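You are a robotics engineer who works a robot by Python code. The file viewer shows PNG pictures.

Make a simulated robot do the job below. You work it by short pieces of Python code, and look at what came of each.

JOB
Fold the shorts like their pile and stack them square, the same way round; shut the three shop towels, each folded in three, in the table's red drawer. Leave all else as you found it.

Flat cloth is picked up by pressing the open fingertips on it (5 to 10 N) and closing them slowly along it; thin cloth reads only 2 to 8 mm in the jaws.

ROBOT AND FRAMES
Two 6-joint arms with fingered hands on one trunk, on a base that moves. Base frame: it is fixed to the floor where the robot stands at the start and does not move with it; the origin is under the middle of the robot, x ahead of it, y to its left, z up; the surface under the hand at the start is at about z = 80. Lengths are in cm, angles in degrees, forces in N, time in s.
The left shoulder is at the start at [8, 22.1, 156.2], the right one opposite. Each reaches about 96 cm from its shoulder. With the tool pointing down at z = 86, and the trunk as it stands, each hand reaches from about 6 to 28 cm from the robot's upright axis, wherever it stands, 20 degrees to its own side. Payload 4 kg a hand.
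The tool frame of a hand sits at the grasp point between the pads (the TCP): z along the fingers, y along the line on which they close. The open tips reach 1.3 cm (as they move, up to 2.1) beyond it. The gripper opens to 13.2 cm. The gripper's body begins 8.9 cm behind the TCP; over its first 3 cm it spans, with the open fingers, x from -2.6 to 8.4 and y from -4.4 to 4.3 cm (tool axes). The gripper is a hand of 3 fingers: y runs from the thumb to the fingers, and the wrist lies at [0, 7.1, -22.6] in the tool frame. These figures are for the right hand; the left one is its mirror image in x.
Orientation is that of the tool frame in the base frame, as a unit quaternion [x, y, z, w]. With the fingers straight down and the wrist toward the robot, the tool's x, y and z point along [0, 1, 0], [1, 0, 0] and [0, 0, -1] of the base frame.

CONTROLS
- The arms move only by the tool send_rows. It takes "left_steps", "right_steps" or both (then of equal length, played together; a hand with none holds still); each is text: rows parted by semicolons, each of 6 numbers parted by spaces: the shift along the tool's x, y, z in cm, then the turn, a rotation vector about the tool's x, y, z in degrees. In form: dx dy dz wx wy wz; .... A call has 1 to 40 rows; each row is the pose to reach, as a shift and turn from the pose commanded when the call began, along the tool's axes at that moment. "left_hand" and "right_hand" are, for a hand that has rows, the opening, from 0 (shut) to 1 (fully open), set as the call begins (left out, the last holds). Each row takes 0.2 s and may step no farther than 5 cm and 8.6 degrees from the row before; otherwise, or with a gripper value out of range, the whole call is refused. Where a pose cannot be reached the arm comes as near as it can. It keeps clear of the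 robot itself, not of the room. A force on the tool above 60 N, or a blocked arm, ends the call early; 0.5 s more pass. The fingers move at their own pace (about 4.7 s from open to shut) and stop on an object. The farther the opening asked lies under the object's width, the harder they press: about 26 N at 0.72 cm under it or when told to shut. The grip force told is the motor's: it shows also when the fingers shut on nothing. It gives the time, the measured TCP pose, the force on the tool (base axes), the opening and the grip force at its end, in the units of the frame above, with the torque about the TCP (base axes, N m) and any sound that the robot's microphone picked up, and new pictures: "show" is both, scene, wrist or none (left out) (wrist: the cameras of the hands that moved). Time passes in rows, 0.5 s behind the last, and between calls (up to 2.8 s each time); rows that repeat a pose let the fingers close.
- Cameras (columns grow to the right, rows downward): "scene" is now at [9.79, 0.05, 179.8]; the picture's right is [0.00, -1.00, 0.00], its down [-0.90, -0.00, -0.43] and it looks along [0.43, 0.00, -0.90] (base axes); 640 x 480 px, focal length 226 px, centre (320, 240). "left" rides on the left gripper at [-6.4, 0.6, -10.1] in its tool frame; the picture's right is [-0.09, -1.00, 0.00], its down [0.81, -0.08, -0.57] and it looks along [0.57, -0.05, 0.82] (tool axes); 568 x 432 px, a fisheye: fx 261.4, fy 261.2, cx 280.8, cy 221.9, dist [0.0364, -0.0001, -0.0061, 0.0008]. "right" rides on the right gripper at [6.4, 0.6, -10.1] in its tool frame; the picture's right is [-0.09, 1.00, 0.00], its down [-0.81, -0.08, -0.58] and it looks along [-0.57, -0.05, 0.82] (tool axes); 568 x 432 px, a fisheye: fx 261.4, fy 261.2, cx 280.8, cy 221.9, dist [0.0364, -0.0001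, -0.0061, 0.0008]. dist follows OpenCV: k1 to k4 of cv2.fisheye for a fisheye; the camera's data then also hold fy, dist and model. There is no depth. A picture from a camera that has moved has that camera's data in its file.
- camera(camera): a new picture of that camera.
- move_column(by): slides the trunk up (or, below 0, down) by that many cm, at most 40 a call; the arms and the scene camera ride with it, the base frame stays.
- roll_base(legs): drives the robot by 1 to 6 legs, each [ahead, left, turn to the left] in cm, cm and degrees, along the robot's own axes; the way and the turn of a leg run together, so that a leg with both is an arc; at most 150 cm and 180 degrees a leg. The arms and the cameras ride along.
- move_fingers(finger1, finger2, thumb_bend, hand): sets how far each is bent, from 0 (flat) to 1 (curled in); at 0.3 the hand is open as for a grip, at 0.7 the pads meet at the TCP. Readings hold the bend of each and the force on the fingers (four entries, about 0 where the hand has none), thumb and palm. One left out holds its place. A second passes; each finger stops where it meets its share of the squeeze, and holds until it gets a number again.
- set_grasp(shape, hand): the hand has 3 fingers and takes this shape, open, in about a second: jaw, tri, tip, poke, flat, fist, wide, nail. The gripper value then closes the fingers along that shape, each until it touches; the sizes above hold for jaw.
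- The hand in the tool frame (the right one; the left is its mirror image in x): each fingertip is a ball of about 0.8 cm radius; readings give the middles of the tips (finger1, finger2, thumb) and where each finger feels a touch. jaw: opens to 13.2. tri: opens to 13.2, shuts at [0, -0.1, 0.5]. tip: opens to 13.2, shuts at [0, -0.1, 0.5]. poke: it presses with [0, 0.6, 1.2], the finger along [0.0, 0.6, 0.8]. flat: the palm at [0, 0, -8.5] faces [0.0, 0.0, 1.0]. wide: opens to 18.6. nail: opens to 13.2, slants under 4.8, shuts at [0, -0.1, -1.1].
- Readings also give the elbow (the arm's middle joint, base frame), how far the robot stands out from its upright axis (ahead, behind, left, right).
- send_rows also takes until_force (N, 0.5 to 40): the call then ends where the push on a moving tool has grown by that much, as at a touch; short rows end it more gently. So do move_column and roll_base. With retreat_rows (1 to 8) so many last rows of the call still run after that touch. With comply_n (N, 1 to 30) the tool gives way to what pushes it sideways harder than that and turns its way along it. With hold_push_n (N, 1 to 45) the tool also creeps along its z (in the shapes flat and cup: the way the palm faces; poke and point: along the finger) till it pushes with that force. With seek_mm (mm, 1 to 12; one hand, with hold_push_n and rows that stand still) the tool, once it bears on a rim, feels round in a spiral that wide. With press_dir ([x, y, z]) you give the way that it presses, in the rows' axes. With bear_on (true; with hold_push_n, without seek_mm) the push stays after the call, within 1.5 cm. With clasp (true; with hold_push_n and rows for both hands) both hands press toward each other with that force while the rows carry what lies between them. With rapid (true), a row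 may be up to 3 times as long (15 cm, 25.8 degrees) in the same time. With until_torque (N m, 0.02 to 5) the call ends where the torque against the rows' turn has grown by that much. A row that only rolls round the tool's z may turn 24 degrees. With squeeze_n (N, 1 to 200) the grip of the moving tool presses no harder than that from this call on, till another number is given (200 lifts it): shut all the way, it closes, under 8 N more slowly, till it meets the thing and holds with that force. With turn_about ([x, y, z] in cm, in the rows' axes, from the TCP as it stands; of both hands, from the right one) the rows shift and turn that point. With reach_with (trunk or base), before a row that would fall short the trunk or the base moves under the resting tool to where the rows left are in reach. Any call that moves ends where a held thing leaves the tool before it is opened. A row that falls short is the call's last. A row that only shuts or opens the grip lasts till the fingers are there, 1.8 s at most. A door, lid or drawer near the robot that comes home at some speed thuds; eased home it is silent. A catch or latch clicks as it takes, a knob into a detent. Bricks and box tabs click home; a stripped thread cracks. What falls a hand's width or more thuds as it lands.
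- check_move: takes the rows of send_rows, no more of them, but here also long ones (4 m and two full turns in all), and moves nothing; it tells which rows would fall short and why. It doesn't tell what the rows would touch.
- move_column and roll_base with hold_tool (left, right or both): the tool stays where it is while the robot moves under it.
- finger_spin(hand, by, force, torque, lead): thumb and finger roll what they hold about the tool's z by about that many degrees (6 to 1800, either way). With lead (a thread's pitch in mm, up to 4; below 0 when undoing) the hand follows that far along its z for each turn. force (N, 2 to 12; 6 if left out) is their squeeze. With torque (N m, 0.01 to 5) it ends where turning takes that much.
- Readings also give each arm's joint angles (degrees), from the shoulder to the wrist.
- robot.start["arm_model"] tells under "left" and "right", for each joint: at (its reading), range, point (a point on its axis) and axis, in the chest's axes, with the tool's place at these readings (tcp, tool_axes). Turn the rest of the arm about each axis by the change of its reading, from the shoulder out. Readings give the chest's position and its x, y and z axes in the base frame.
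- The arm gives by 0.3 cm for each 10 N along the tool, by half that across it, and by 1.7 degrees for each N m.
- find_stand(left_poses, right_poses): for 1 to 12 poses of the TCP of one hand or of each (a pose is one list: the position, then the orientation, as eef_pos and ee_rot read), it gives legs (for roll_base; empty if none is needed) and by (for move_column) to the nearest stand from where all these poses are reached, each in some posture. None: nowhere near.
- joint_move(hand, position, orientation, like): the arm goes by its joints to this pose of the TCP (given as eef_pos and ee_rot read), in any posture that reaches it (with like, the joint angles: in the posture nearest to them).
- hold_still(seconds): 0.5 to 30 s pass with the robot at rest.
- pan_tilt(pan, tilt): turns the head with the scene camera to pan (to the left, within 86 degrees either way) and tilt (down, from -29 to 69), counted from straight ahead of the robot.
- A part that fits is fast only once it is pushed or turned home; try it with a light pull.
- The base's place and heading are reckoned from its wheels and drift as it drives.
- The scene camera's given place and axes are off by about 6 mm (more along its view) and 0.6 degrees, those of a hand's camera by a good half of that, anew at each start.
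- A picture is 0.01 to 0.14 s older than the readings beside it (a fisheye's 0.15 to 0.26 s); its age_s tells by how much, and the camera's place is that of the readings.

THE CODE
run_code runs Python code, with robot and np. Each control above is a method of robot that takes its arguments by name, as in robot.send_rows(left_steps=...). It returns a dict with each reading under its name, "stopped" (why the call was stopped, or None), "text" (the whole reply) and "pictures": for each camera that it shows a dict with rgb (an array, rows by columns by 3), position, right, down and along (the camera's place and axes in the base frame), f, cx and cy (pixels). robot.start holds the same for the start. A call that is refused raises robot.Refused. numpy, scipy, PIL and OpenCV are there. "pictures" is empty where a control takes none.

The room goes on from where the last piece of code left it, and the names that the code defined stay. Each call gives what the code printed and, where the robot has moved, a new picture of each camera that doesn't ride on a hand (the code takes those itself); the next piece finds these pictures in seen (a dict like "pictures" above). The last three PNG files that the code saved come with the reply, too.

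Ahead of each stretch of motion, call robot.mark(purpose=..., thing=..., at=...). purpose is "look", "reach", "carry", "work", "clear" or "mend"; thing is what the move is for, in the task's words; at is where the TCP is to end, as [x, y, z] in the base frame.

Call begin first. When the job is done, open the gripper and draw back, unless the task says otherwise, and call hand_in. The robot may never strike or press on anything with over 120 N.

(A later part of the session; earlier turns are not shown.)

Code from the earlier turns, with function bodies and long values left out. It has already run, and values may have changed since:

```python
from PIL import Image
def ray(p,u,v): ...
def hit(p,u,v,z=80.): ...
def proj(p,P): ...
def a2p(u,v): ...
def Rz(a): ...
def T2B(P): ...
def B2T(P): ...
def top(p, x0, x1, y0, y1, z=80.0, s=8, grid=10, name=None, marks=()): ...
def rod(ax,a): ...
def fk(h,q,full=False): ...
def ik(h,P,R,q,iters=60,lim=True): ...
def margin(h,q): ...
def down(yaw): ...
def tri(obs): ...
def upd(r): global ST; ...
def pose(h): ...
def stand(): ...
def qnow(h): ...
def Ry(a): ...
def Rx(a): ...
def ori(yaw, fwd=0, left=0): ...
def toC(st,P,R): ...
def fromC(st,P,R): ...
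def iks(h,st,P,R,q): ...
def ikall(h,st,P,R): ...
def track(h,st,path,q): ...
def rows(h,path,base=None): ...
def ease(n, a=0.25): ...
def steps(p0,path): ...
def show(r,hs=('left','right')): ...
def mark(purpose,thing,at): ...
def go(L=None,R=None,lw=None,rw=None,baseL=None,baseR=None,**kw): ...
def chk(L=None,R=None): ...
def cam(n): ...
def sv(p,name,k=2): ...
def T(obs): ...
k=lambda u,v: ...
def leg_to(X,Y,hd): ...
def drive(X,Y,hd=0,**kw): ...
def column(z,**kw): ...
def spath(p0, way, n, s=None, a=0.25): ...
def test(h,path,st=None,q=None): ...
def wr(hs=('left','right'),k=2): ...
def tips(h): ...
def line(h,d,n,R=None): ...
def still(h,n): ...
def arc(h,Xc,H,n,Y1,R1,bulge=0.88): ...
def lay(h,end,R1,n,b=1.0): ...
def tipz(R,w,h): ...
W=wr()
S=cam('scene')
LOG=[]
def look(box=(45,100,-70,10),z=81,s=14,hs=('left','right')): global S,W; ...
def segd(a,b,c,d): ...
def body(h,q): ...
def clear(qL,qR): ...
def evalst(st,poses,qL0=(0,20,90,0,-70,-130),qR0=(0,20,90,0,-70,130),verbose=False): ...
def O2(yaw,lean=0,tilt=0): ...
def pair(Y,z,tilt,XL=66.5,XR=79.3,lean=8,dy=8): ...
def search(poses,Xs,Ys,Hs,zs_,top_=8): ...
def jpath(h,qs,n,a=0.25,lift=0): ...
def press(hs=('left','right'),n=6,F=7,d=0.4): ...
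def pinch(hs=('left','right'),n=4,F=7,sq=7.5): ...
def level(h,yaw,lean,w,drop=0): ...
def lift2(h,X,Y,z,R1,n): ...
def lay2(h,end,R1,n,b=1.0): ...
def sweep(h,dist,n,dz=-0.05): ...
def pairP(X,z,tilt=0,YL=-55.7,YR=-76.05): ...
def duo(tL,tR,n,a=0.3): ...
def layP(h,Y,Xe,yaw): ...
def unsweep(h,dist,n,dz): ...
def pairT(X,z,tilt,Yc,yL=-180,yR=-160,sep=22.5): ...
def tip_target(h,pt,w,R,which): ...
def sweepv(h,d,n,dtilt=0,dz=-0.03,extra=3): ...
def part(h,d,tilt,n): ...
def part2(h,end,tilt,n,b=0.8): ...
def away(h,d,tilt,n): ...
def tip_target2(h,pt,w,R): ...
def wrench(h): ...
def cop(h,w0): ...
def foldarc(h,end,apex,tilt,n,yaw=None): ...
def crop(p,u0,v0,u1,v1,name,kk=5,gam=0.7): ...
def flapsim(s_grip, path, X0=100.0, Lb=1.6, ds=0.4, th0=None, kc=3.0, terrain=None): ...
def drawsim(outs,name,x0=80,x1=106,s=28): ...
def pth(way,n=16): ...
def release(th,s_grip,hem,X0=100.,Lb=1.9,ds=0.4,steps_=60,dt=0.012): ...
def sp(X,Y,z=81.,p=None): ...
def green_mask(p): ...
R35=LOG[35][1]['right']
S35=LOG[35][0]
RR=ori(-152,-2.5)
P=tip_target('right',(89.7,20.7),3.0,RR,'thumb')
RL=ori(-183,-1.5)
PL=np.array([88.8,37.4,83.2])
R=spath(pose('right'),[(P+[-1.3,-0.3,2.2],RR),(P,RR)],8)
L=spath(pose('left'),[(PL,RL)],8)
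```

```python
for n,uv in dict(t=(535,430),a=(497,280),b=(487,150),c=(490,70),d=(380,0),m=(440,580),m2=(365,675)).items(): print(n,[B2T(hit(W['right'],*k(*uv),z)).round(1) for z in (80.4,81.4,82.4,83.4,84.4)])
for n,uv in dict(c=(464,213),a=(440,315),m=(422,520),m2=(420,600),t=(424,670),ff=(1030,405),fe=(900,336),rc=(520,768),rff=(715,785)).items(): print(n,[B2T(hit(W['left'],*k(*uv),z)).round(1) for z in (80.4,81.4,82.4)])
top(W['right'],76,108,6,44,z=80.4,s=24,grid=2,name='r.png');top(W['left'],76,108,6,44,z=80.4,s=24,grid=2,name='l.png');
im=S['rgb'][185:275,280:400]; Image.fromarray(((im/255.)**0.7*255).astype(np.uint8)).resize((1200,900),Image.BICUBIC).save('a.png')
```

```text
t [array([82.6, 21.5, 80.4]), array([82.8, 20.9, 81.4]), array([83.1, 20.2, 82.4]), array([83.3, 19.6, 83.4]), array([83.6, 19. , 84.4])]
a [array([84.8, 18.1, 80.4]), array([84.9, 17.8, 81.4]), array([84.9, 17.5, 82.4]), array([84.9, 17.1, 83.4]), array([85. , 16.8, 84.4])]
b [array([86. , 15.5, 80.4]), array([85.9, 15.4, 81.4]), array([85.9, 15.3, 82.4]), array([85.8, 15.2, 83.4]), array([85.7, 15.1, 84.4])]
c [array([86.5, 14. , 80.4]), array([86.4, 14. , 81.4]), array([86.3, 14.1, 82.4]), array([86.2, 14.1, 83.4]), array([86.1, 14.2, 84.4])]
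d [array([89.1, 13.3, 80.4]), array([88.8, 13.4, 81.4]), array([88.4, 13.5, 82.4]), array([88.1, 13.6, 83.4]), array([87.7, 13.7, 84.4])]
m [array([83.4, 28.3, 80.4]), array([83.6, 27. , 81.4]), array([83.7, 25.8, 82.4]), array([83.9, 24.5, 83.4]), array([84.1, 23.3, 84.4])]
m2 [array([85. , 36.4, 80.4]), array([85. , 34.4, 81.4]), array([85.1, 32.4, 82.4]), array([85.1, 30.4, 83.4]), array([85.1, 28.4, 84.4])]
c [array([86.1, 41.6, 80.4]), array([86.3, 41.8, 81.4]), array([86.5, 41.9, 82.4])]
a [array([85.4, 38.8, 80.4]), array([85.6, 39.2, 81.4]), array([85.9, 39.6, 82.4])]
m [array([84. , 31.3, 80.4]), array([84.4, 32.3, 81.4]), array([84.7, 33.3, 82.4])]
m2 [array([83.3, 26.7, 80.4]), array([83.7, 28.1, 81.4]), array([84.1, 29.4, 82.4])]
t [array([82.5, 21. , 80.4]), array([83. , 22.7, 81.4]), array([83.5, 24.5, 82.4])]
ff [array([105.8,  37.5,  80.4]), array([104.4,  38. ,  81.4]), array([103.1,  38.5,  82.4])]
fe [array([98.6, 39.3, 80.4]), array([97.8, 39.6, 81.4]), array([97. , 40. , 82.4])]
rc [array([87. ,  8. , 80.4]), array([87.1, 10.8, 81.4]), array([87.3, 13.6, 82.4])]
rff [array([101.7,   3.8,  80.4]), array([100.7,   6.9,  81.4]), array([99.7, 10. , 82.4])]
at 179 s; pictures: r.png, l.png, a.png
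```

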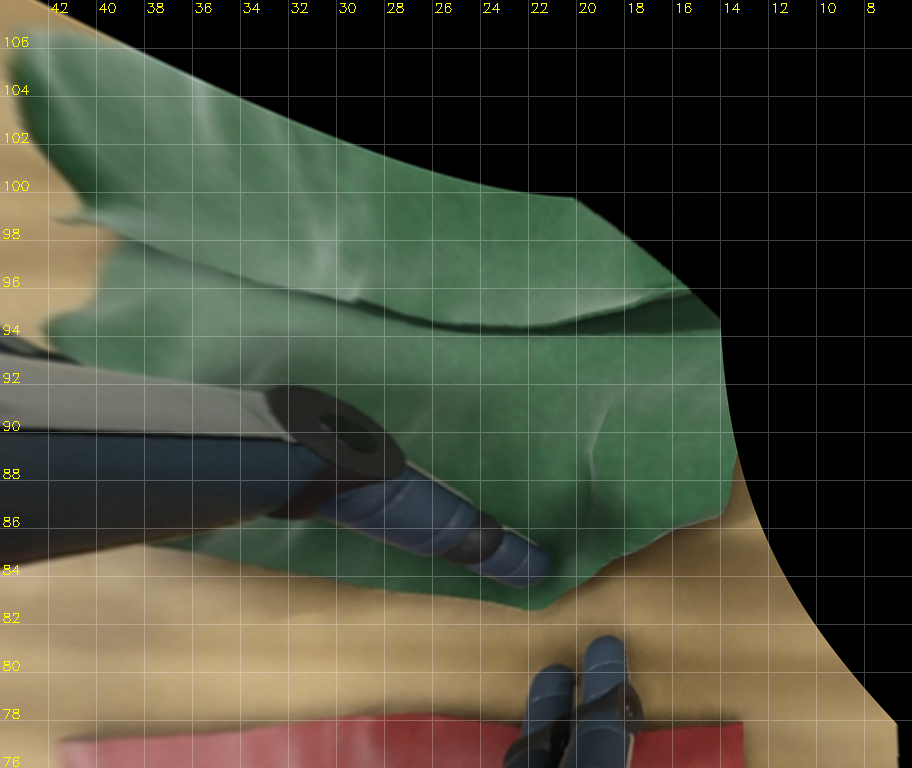

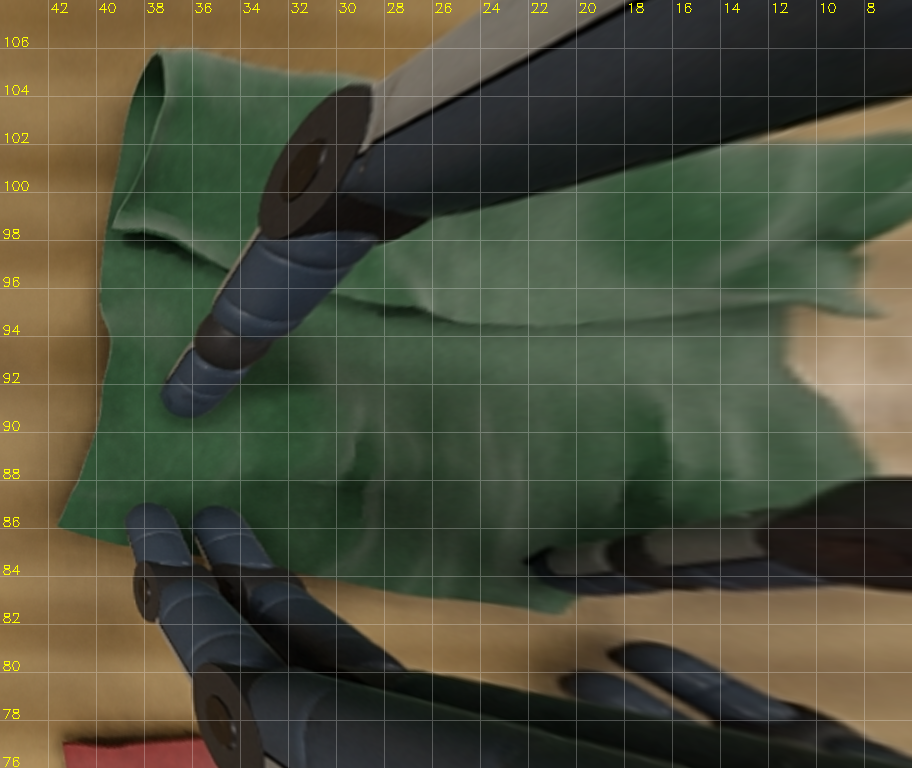

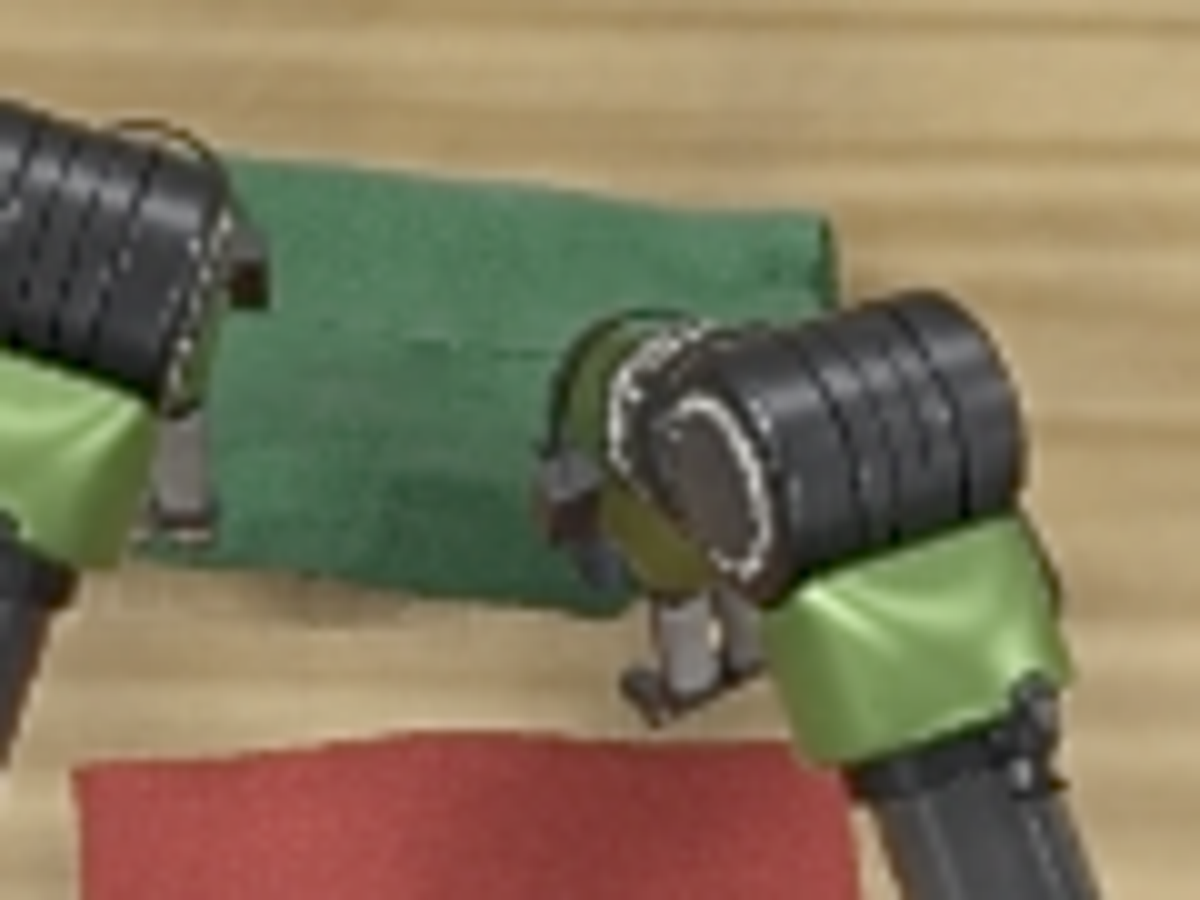

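```python
RR=ori(-152,0); P=np.array([84.5,16.0,85.0])
R=spath(pose('right'),[(pose('right')[0]+[0.2,-0.5,2.4],RR),(P,RR)],8)
L=spath(pose('left'),[(np.array([87.7,38.3,82.3]),ori(-186,-1.5))],8)
test('left',L); test('right',R)
mark('reach','green shop towel',P)
go(L,R,2.8,3.6)
look(box=(75,110,5,50), z=81.0, s=16)
```

```text
left err 0.00 margin 4 |j5|min 73 dq 1 end [ -18.    0.  110.   -8.  -73. -168.] steps [0.3 0.5]
right err 0.02 margin 1 |j5|min 72 dq 2 end [-11.  -5. 120.  11. -77. 164.] steps [1.4 0.9]
t 181.2 stopped None
  left [87.73 38.27 82.36] z [-0.02  0.   -1.  ] yaw 174 F [-0.  -0.8  0.8] w 2.77 g 0.0 q [ -18.   -0.  111.   -8.  -73. -168.]
  right [84.54 16.01 84.87] z [-0. -0. -1.] yaw -152 F [-0.2  0.2 -0.3] w 3.57 g 0.1 q [-11.  -5. 120.  11. -77. 164.]
  stand [ 38.2  28.7  -0.2 134.1]
LOG 38
at 181 s; pictures: scene, l.png, r.png, a.png
```

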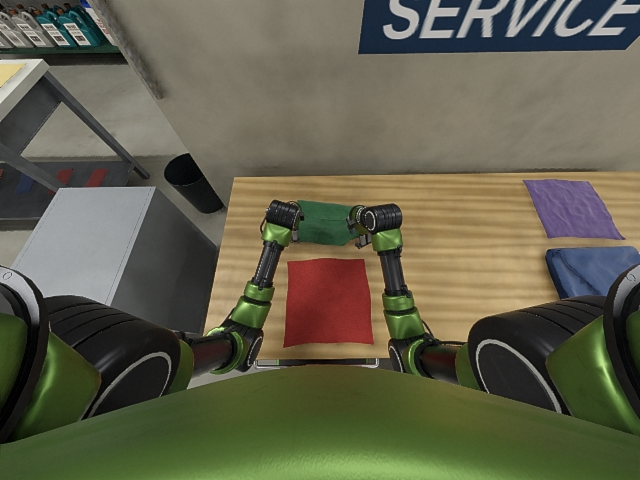

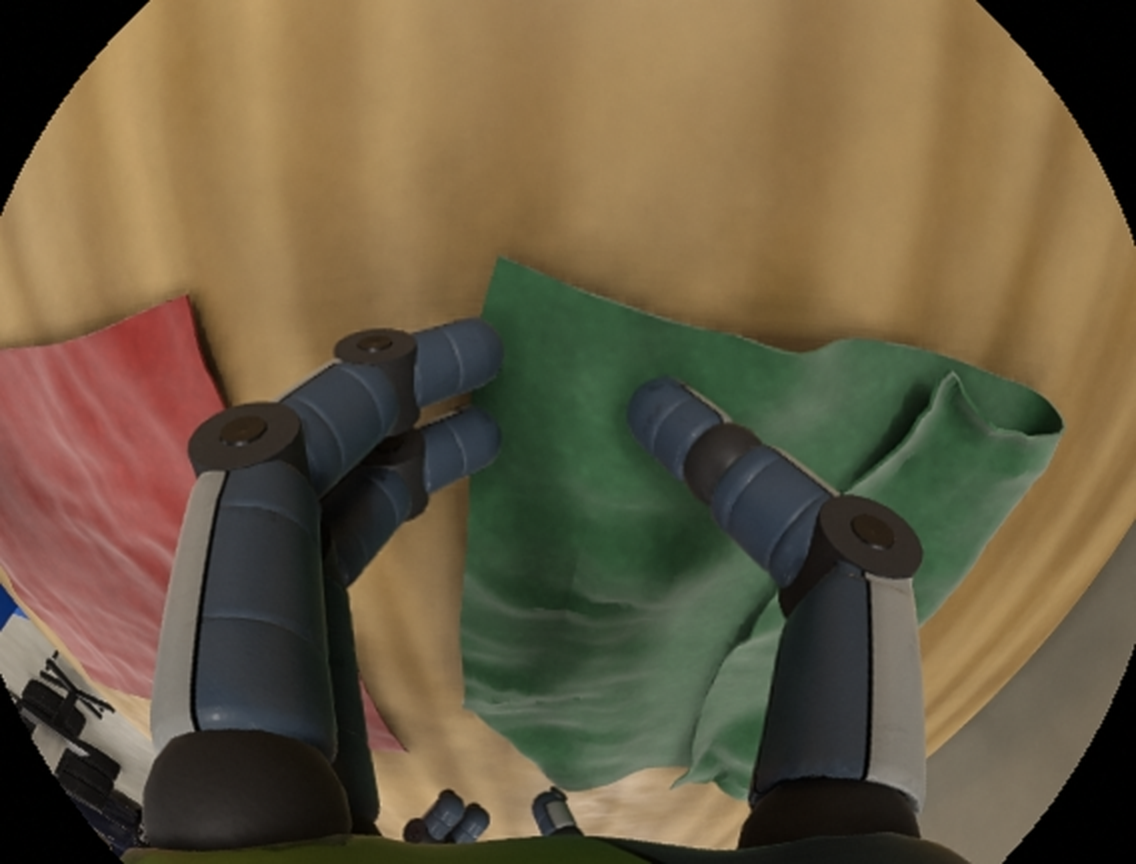

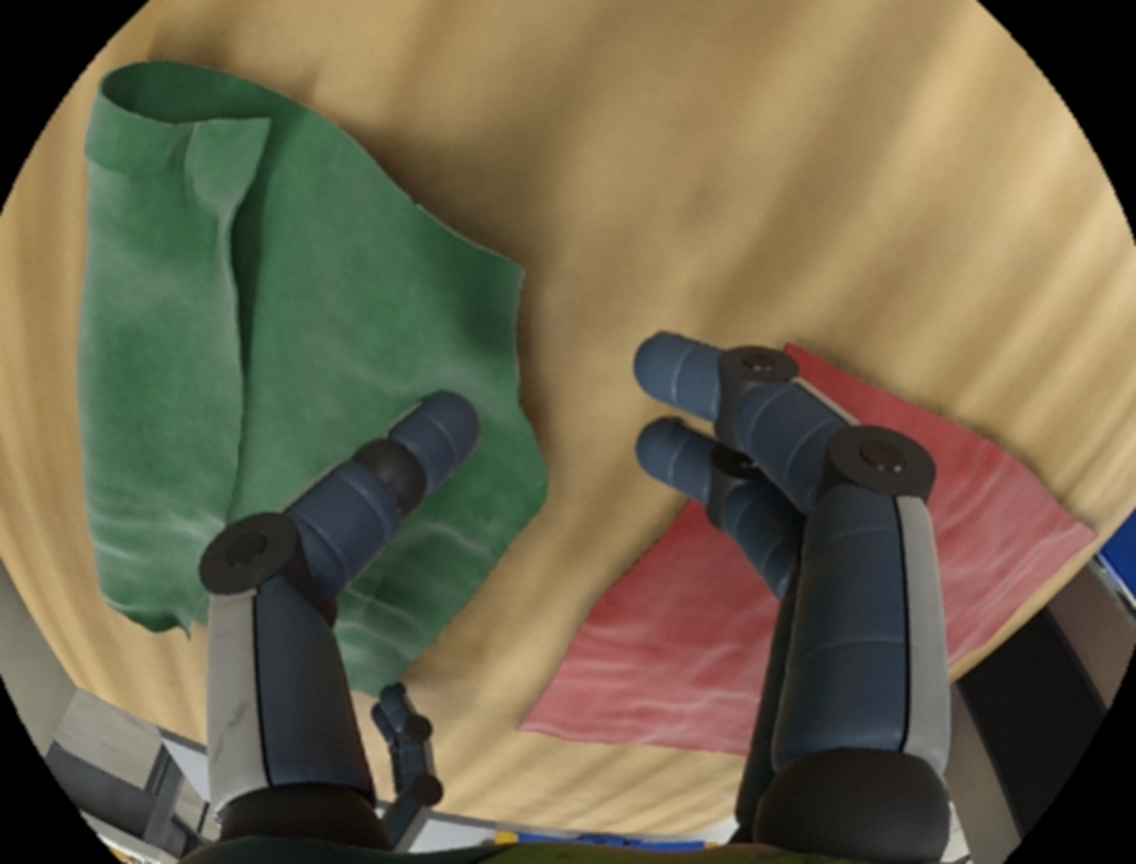

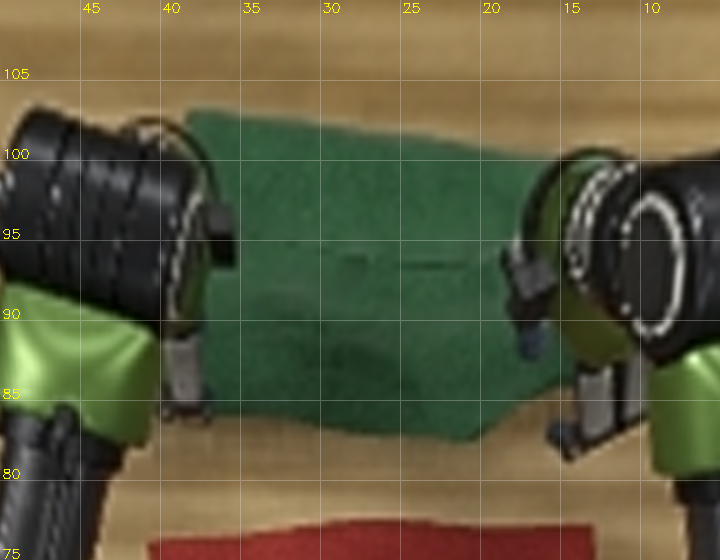

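```python
crop(W['right'],330,130,610,540,'r.png',7,gam=0.6)
crop(W['left'],430,620,760,830,'l.png',7,gam=0.6)
R37=LOG[37][1]['right']
print(T([(R37,*k(490,70)),(W['right'],*k(524,271))]),T([(R37,*k(535,430)),(W['right'],*k(548,487))]),T([(R37,*k(497,280)),(W['right'],*k(520,398))]))
for n,uv in dict(c=(524,271),b=(516,340),a=(520,398),t=(548,487),s1=(420,205),s2=(330,122),ff=(100,90),fe=(270,118)).items(): print(n,[B2T(hit(W['right'],*k(*uv),z)).round(1) for z in (80.4,81.4,82.4)])
```

```text
(array([86.4, 14. , 81.5]), np.float64(0.3)) (array([82.5, 21.9, 79.8]), np.float64(1.5)) (array([85., 18., 81.]), np.float64(3.1))
c [array([86.4, 14.4, 80.4]), array([86.4, 14.1, 81.4]), array([86.4, 13.8, 82.4])]
b [array([85.8, 16.5, 80.4]), array([85.9, 16.1, 81.4]), array([86. , 15.6, 82.4])]
a [array([85. , 18.4, 80.4]), array([85.1, 17.8, 81.4]), array([85.3, 17.2, 82.4])]
t [array([82.8, 21.5, 80.4]), array([83.1, 20.7, 81.4]), array([83.4, 19.9, 82.4])]
s1 [array([89.7, 13.6, 80.4]), array([89.6, 13.3, 81.4]), array([89.4, 13.1, 82.4])]
s2 [array([92.9, 12.1, 80.4]), array([92.5, 11.9, 81.4]), array([92.1, 11.8, 82.4])]
ff [array([101.7,  12.4,  80.4]), array([100.7,  12.3,  81.4]), array([99.7, 12.1, 82.4])]
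fe [array([94.8, 12.4, 80.4]), array([94.3, 12.2, 81.4]), array([93.7, 12. , 82.4])]
at 181 s; pictures: r.png, l.png
```

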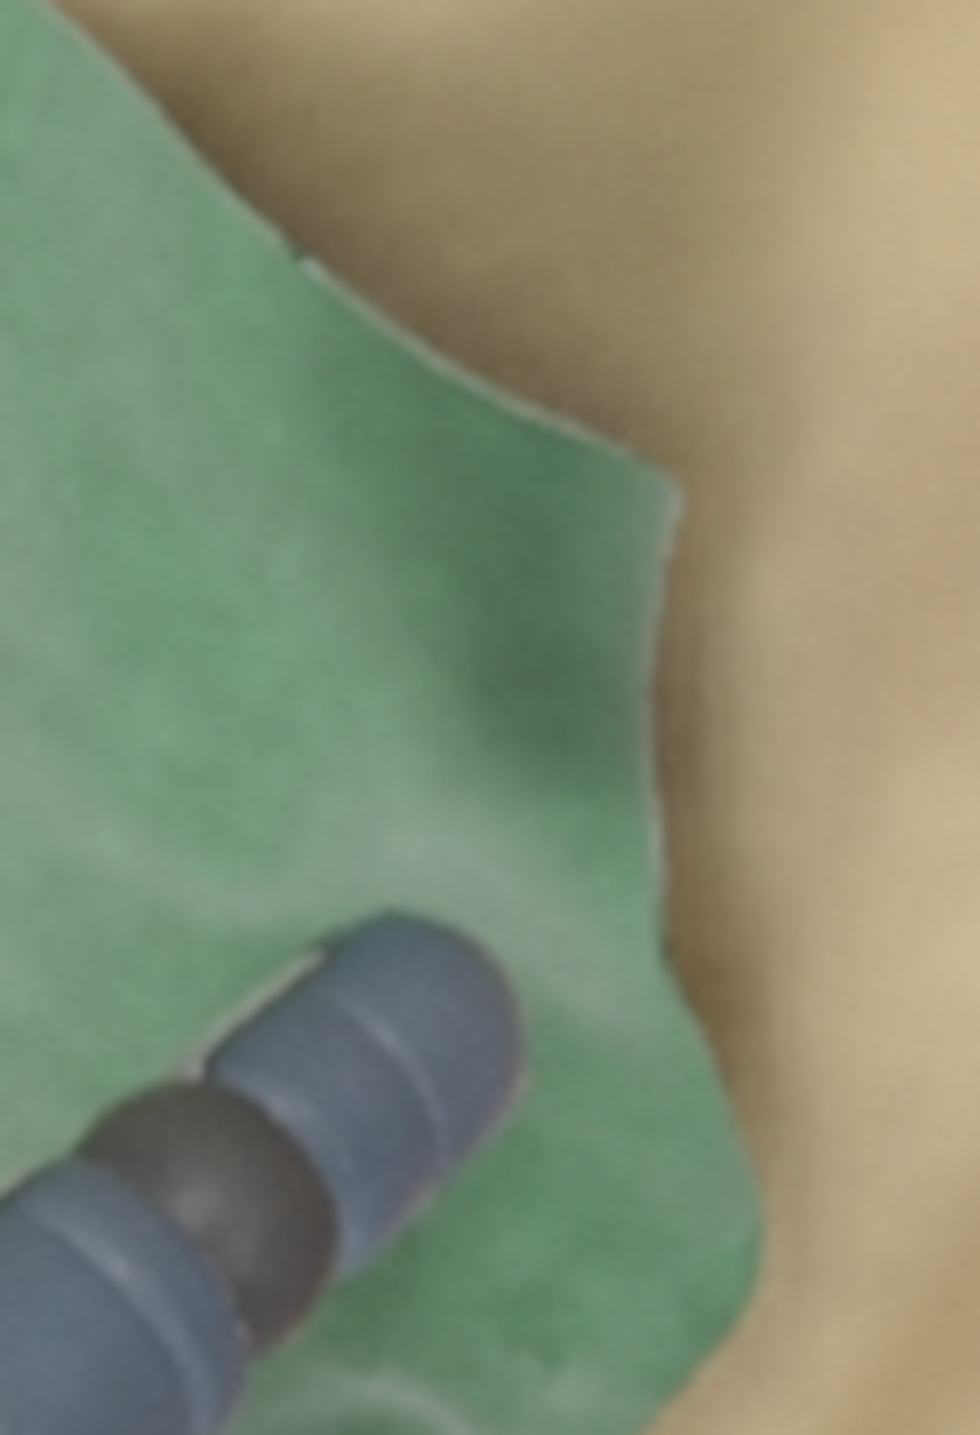

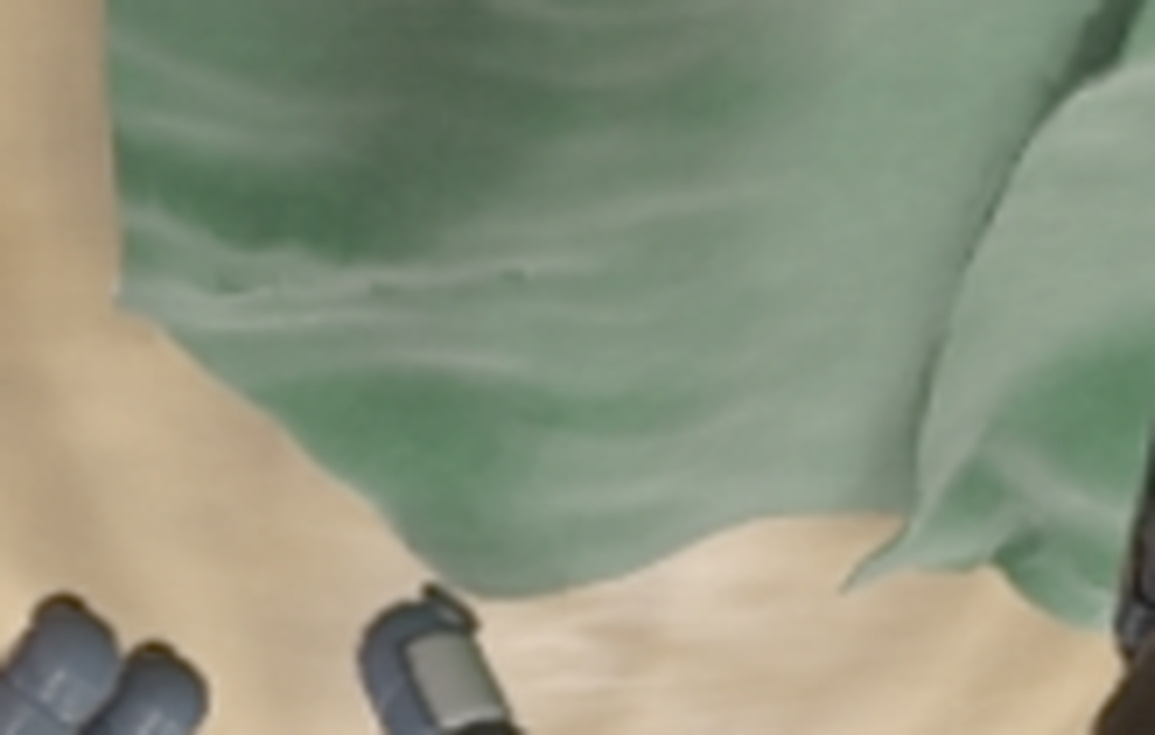

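```python
RR=ori(-152,-1.0); P=np.array([86.6,17.55,82.4])
R=spath(pose('right'),[(P+[-0.5,-0.4,1.5],RR),(P,RR)],6)
mark('reach','green shop towel',[86.6,17.55,81.5])
go(None,R,None,2.8)
w0={h:wrench(h) for h in ('left','right')}
press(n=6,F=7.5,d=0.6)
for h in ('left','right'): cop(h,w0[h])
print(tips('left'),tips('right'))
```

```text
t 182.8 stopped None
  right [86.55 17.51 82.43] z [-0.02 -0.   -1.  ] yaw -152 F [ 0.1 -0.1  0. ] w 2.77 g 0.0 q [-13.  -2. 114.  10. -73. 165.]
  stand [ 38.2  28.7  -0.2 134.1]
t 184.6 stopped None
  left [87.78 38.28 81.49] z [-0.02  0.   -1.  ] yaw 174 F [-0.2  1.   7.1] w 2.91 g 0.1 q [ -18.   -0.  110.   -8.  -71. -167.]
  right [86.58 17.55 81.58] z [-0.01  0.   -1.  ] yaw -152 F [-0.9 -1.4  9.1] w 2.67 g 0.0 q [-13.  -3. 112.  10. -71. 165.]
  stand [ 38.   28.7  -0.2 134.1]
left F [-0.4  1.9  6.3] cop toward fingers (cm): -2.44
right F [-1.  -1.3  9.1] cop toward fingers (cm): -2.71
[[85.7  39.61 80.99]
 [85.52 37.29 81.06]
 [90.02 38.1  81.05]] [[85.11 15.44 81.08]
 [84.09 17.58 81.16]
 [88.5  18.59 81.14]]
at 185 s; pictures: scene
```

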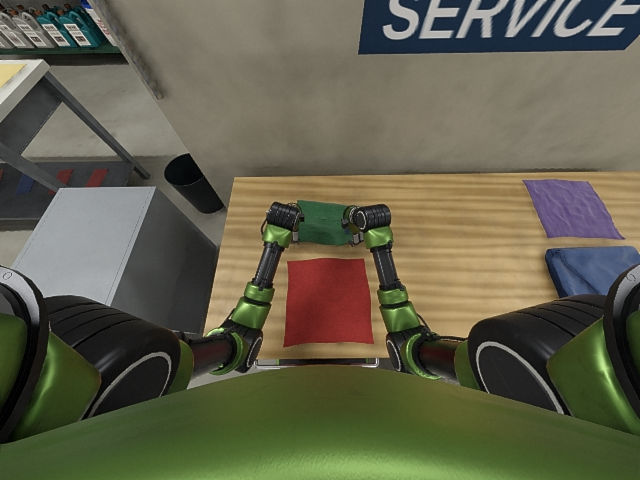

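```python
mark('work','green shop towel',[87.7,18.1,81.5])
go(sweepv('left',[1.3,-0.13,0],6,dtilt=0.4),sweepv('right',[1.1,0.58,0],6,dtilt=0.3),0,0,hold_push_n=7.5,squeeze_n=12)
look(box=(75,110,5,50), z=81.0, s=16)
```

```text
t 187.0 stopped None
  left [89.01 38.15 81.45] z [-0.02  0.   -1.  ] yaw 174 F [-0.2 -0.7  4.7] w 0.1 g 11.7 q [ -18.    2.  108.   -8.  -71. -168.]
  right [87.67 18.17 81.55] z [-0.01 -0.   -1.  ] yaw -152 F [0.  1.1 5.4] w 0.0 g 11.6 q [-13.  -1. 110.  10. -71. 165.]
  stand [ 38.1  28.7  -0.2 134.1]
LOG 39
at 187 s; pictures: scene, l.png, r.png, a.png
```

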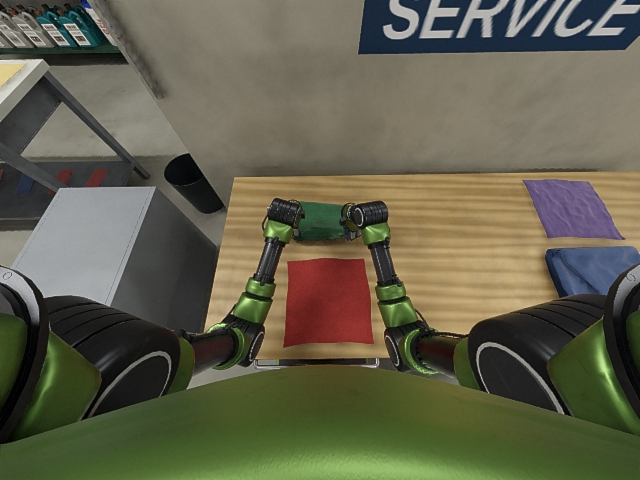

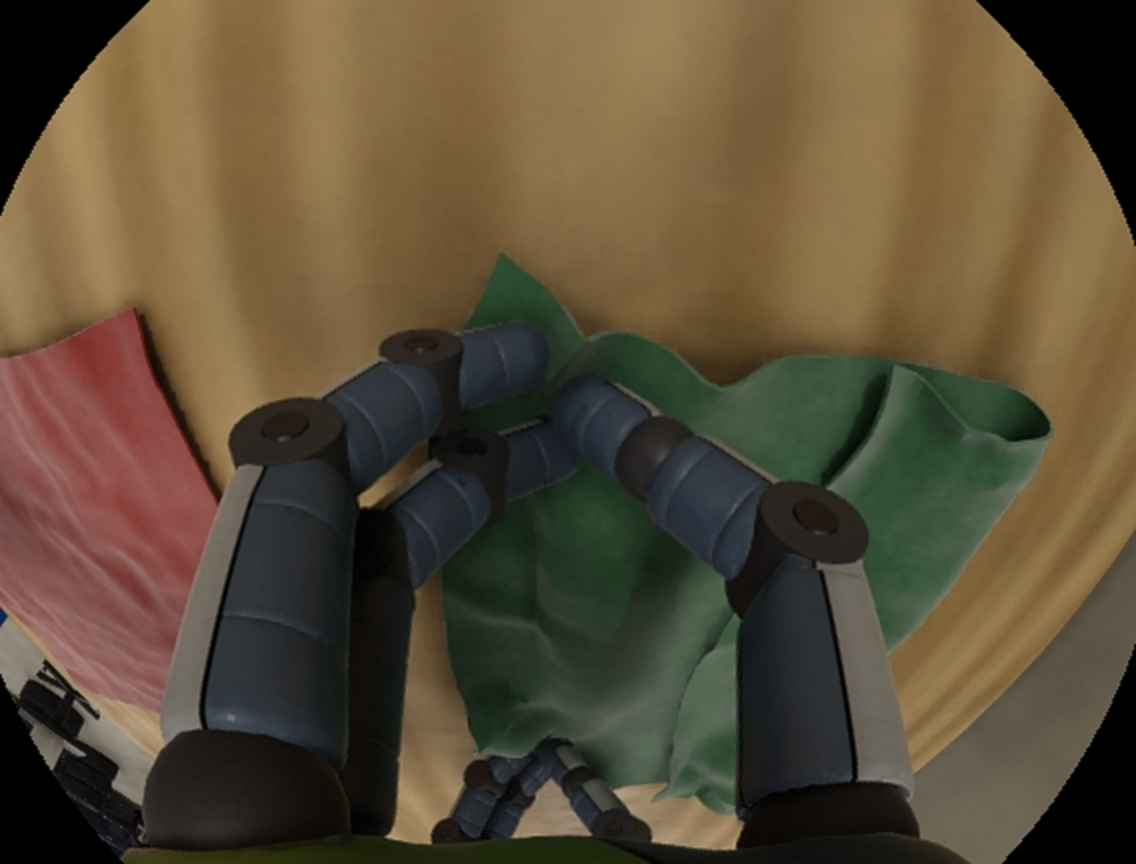

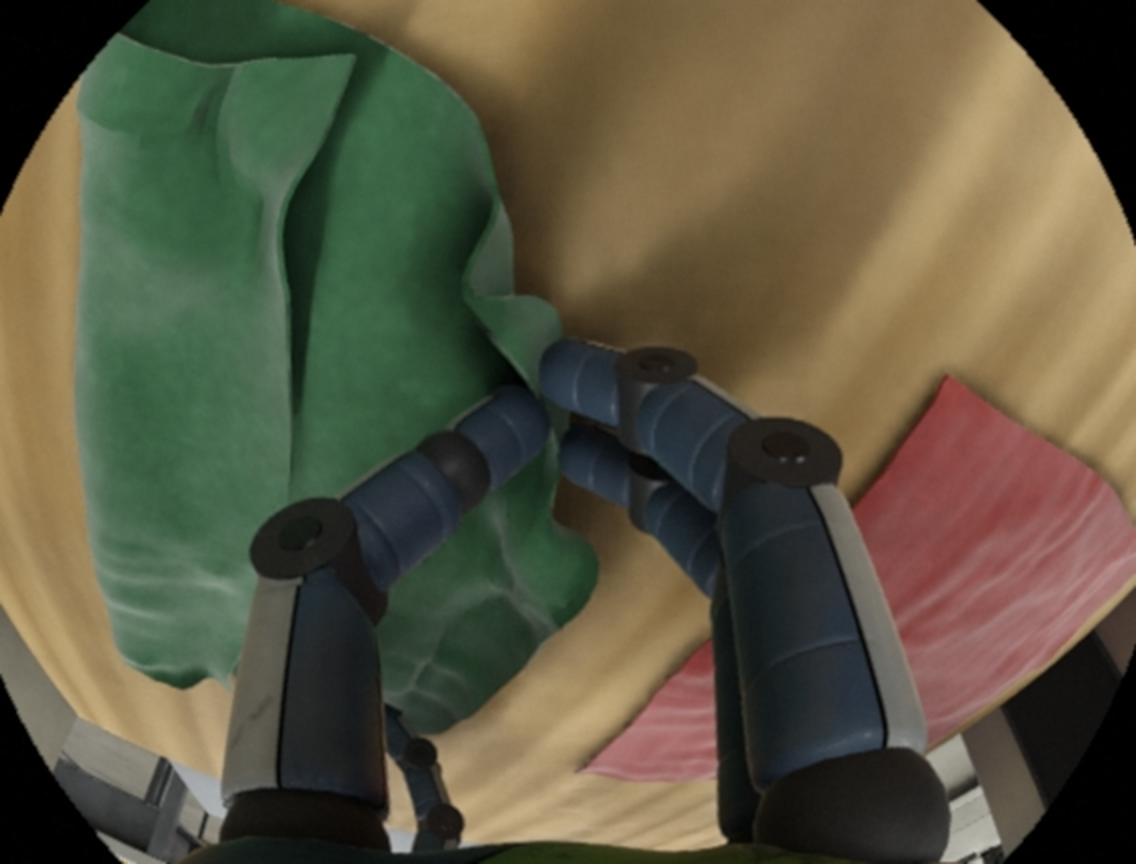

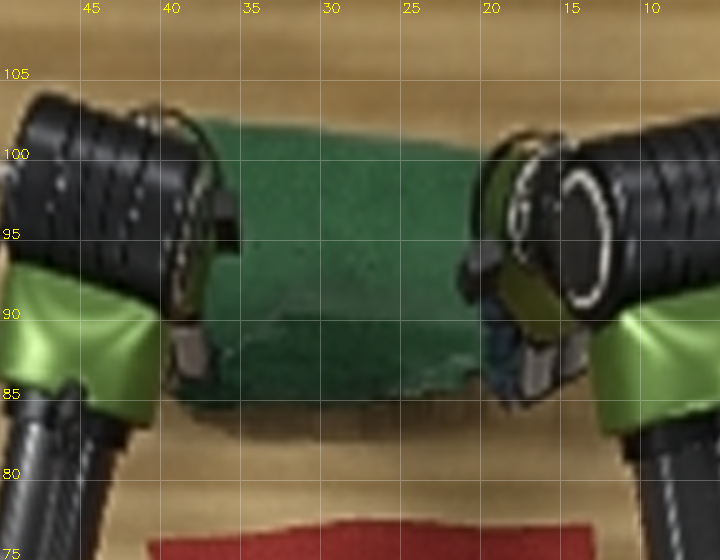

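```python
YAW={'left':-184,'right':-152}
L=part('left',[2.2,-0.2,3.2],-12,6); R=part('right',[1.8,-0.25,3.2],-12,6)
test('left',L); test('right',R)
mark('work','green shop towel',[95.6,17,83.9])
go(L,R,0,0,squeeze_n=14)
look(box=(75,110,5,50), z=81.0, s=16)
```

```text
left err 0.01 margin 3 |j5|min 72 dq 3 end [ -16.   13.  100.   -5.  -85. -169.] steps [0.9 2.6]
right err 0.01 margin 5 |j5|min 72 dq 4 end [-11.  10. 104.  13. -87. 167.] steps [0.9 2.8]
t 188.7 stopped None
  left [91.18 37.99 84.4 ] z [-0.21 -0.   -0.98] yaw 176 F [-1.   0.6  0.6] w 0.0 g 13.9 q [ -16.   12.  101.   -5.  -85. -169.]
  right [89.44 17.87 84.5 ] z [-0.21 -0.   -0.98] yaw -152 F [ 0.2 -0.6 -1.3] w 0.0 g 14.1 q [-11.  10. 104.  13. -87. 167.]
  stand [ 38.2  28.7  -0.2 134.1]
LOG 40
at 189 s; pictures: scene, l.png, r.png, a.png
```

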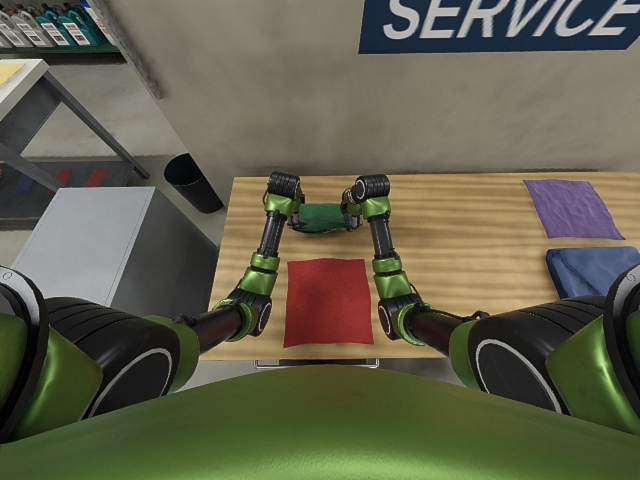

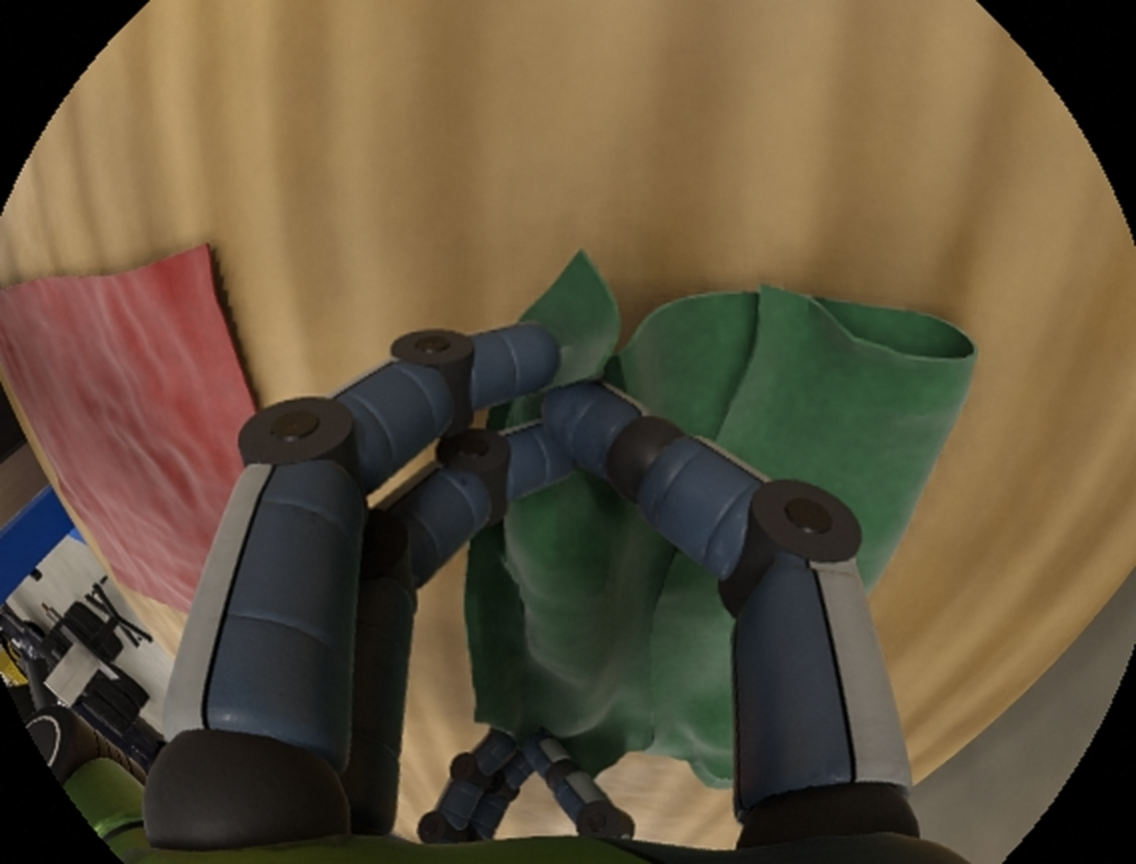

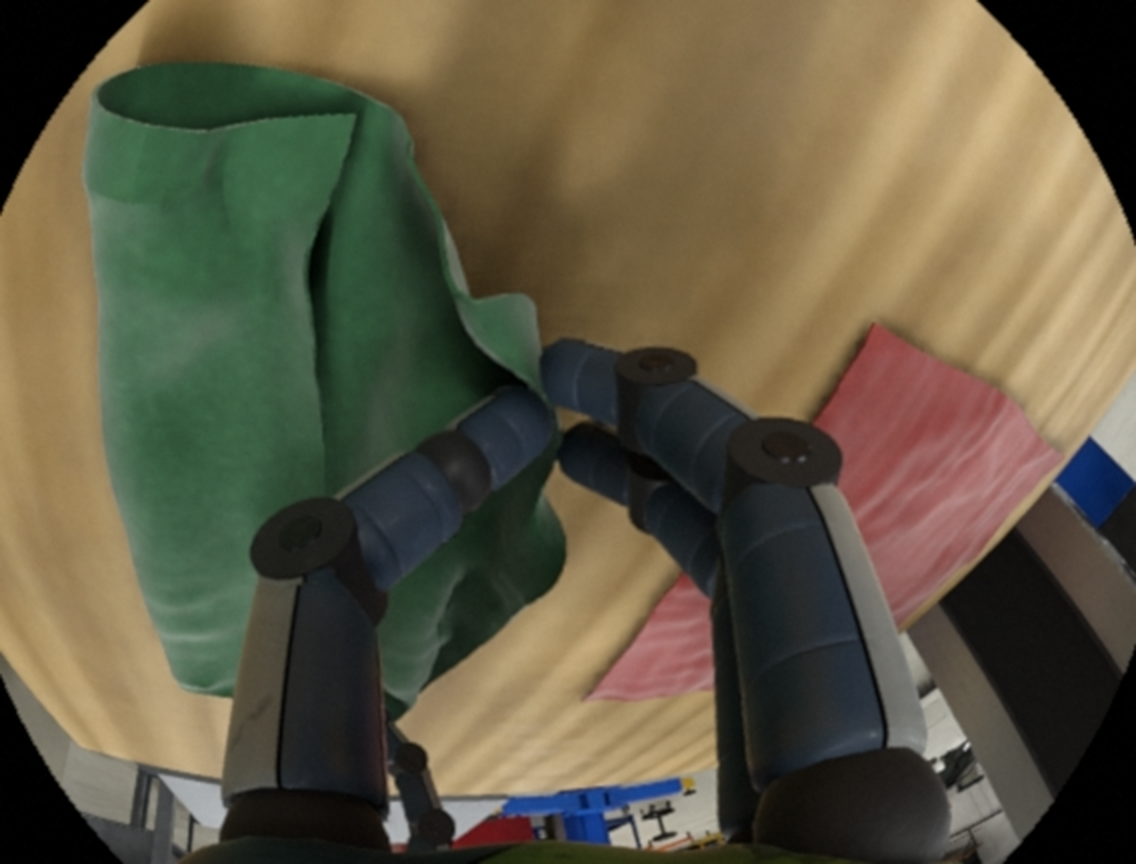

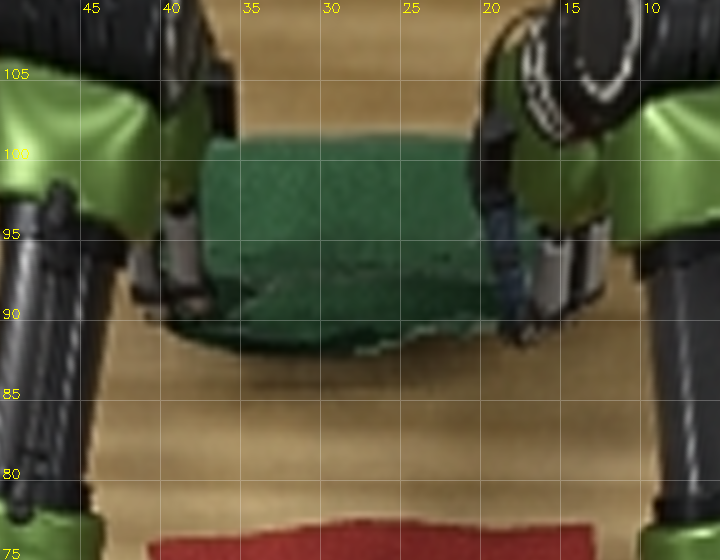

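```python
for n,uv in dict(ff=(975,350),fe=(762,286),b=(700,293),b2=(630,345),c=(583,250)).items(): print(n,[B2T(hit(W['left'],*k(*uv),z)).round(1) for z in (80.4,81.4,82.4,84)])
for n,uv in dict(ff=(95,98),fe=(355,115),b=(400,115),b0=(250,66),ffm=(105,430)).items(): print(n,[B2T(hit(W['right'],*k(*uv),z)).round(1) for z in (80.4,81.4,82.4)])
print(tips('left'),tips('right'))
```

```text
ff [array([102.7,  39.9,  80.4]), array([102. ,  40.2,  81.4]), array([101.3,  40.6,  82.4]), array([100.2,  41.1,  84. ])]
fe [array([95.7, 40.6, 80.4]), array([95.5, 40.9, 81.4]), array([95.3, 41.1, 82.4]), array([95. , 41.6, 84. ])]
b [array([94.1, 40.1, 80.4]), array([94. , 40.4, 81.4]), array([93.9, 40.8, 82.4]), array([93.8, 41.3, 84. ])]
b2 [array([92.3, 38.3, 80.4]), array([92.4, 38.8, 81.4]), array([92.4, 39.2, 82.4]), array([92.5, 39.9, 84. ])]
c [array([90.8, 41. , 80.4]), array([91. , 41.3, 81.4]), array([91.2, 41.5, 82.4]), array([91.4, 41.9, 84. ])]
ff [array([102.9,  14. ,  80.4]), array([102.3,  13.8,  81.4]), array([101.6,  13.7,  82.4])]
fe [array([95.8, 13.4, 80.4]), array([95.7, 13.2, 81.4]), array([95.6, 13.1, 82.4])]
b [array([94.8, 13.1, 80.4]), array([94.7, 13. , 81.4]), array([94.7, 12.9, 82.4])]
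b0 [array([98.7, 12.7, 80.4]), array([98.3, 12.7, 81.4]), array([98. , 12.6, 82.4])]
ffm [array([102.7,  24.6,  80.4]), array([102.1,  23.7,  81.4]), array([101.4,  22.7,  82.4])]
[[90.16 39.27 84.11]
 [90.83 36.83 84.  ]
 [91.48 37.93 84.11]] [[89.54 16.54 83.9 ]
 [88.14 18.58 84.17]
 [90.3  18.31 83.98]]
at 189 s; pictures: none, as the robot has not moved
```

```python
print(pose('left')[0],pose('right')[0])
L=spath(pose('left'),[(np.array([94.0,38.0,86.0]),ori(-184,-27)),(np.array([97.4,38.0,84.0]),ori(-183,-40))],10,s=[0,0.47,1])
R=spath(pose('right'),[(np.array([92.8,17.6,86.2]),ori(-152,-28)),(np.array([96.6,17.5,84.0]),ori(-152,-43))],10,s=[0,0.47,1])
test('left',L); test('right',R); chk(L,R)
mark('work','green shop towel',[96.6,17.5,84.0])
go(L,R)
look(box=(80,110,5,50), z=81.0, s=16)
```

```text
[91.18189524 37.99410455 84.4       ] [89.43580698 17.8682884  84.5       ]
left err 0.02 margin 1 |j5|min 86 dq 8 end [ -11.   41.   51.    2.  -92. -171.] steps [1.  4.3]
right err 0.01 margin 3 |j5|min 87 dq 10 end [ -7.  42.  48.  18. -94. 166.] steps [1.2 4.5]
every row is in reach
t 191.2 stopped None
  left [97.43 37.95 84.04] z [-0.64 -0.   -0.77] yaw 176 F [-1.   1.5  1.2] w 0.0 g 14.3 q [ -12.   40.   54.    2.  -93. -170.]
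  right [96.63 17.5  83.97] z [-0.68 -0.   -0.73] yaw -144 F [ 0.1 -0.8 -3. ] w 0.0 g 13.9 q [ -7.  41.  50.  18. -95. 167.]
  stand [ 38.4  28.7  -0.2 134.1]
LOG 41
at 191 s; pictures: scene, l.png, r.png, a.png
```

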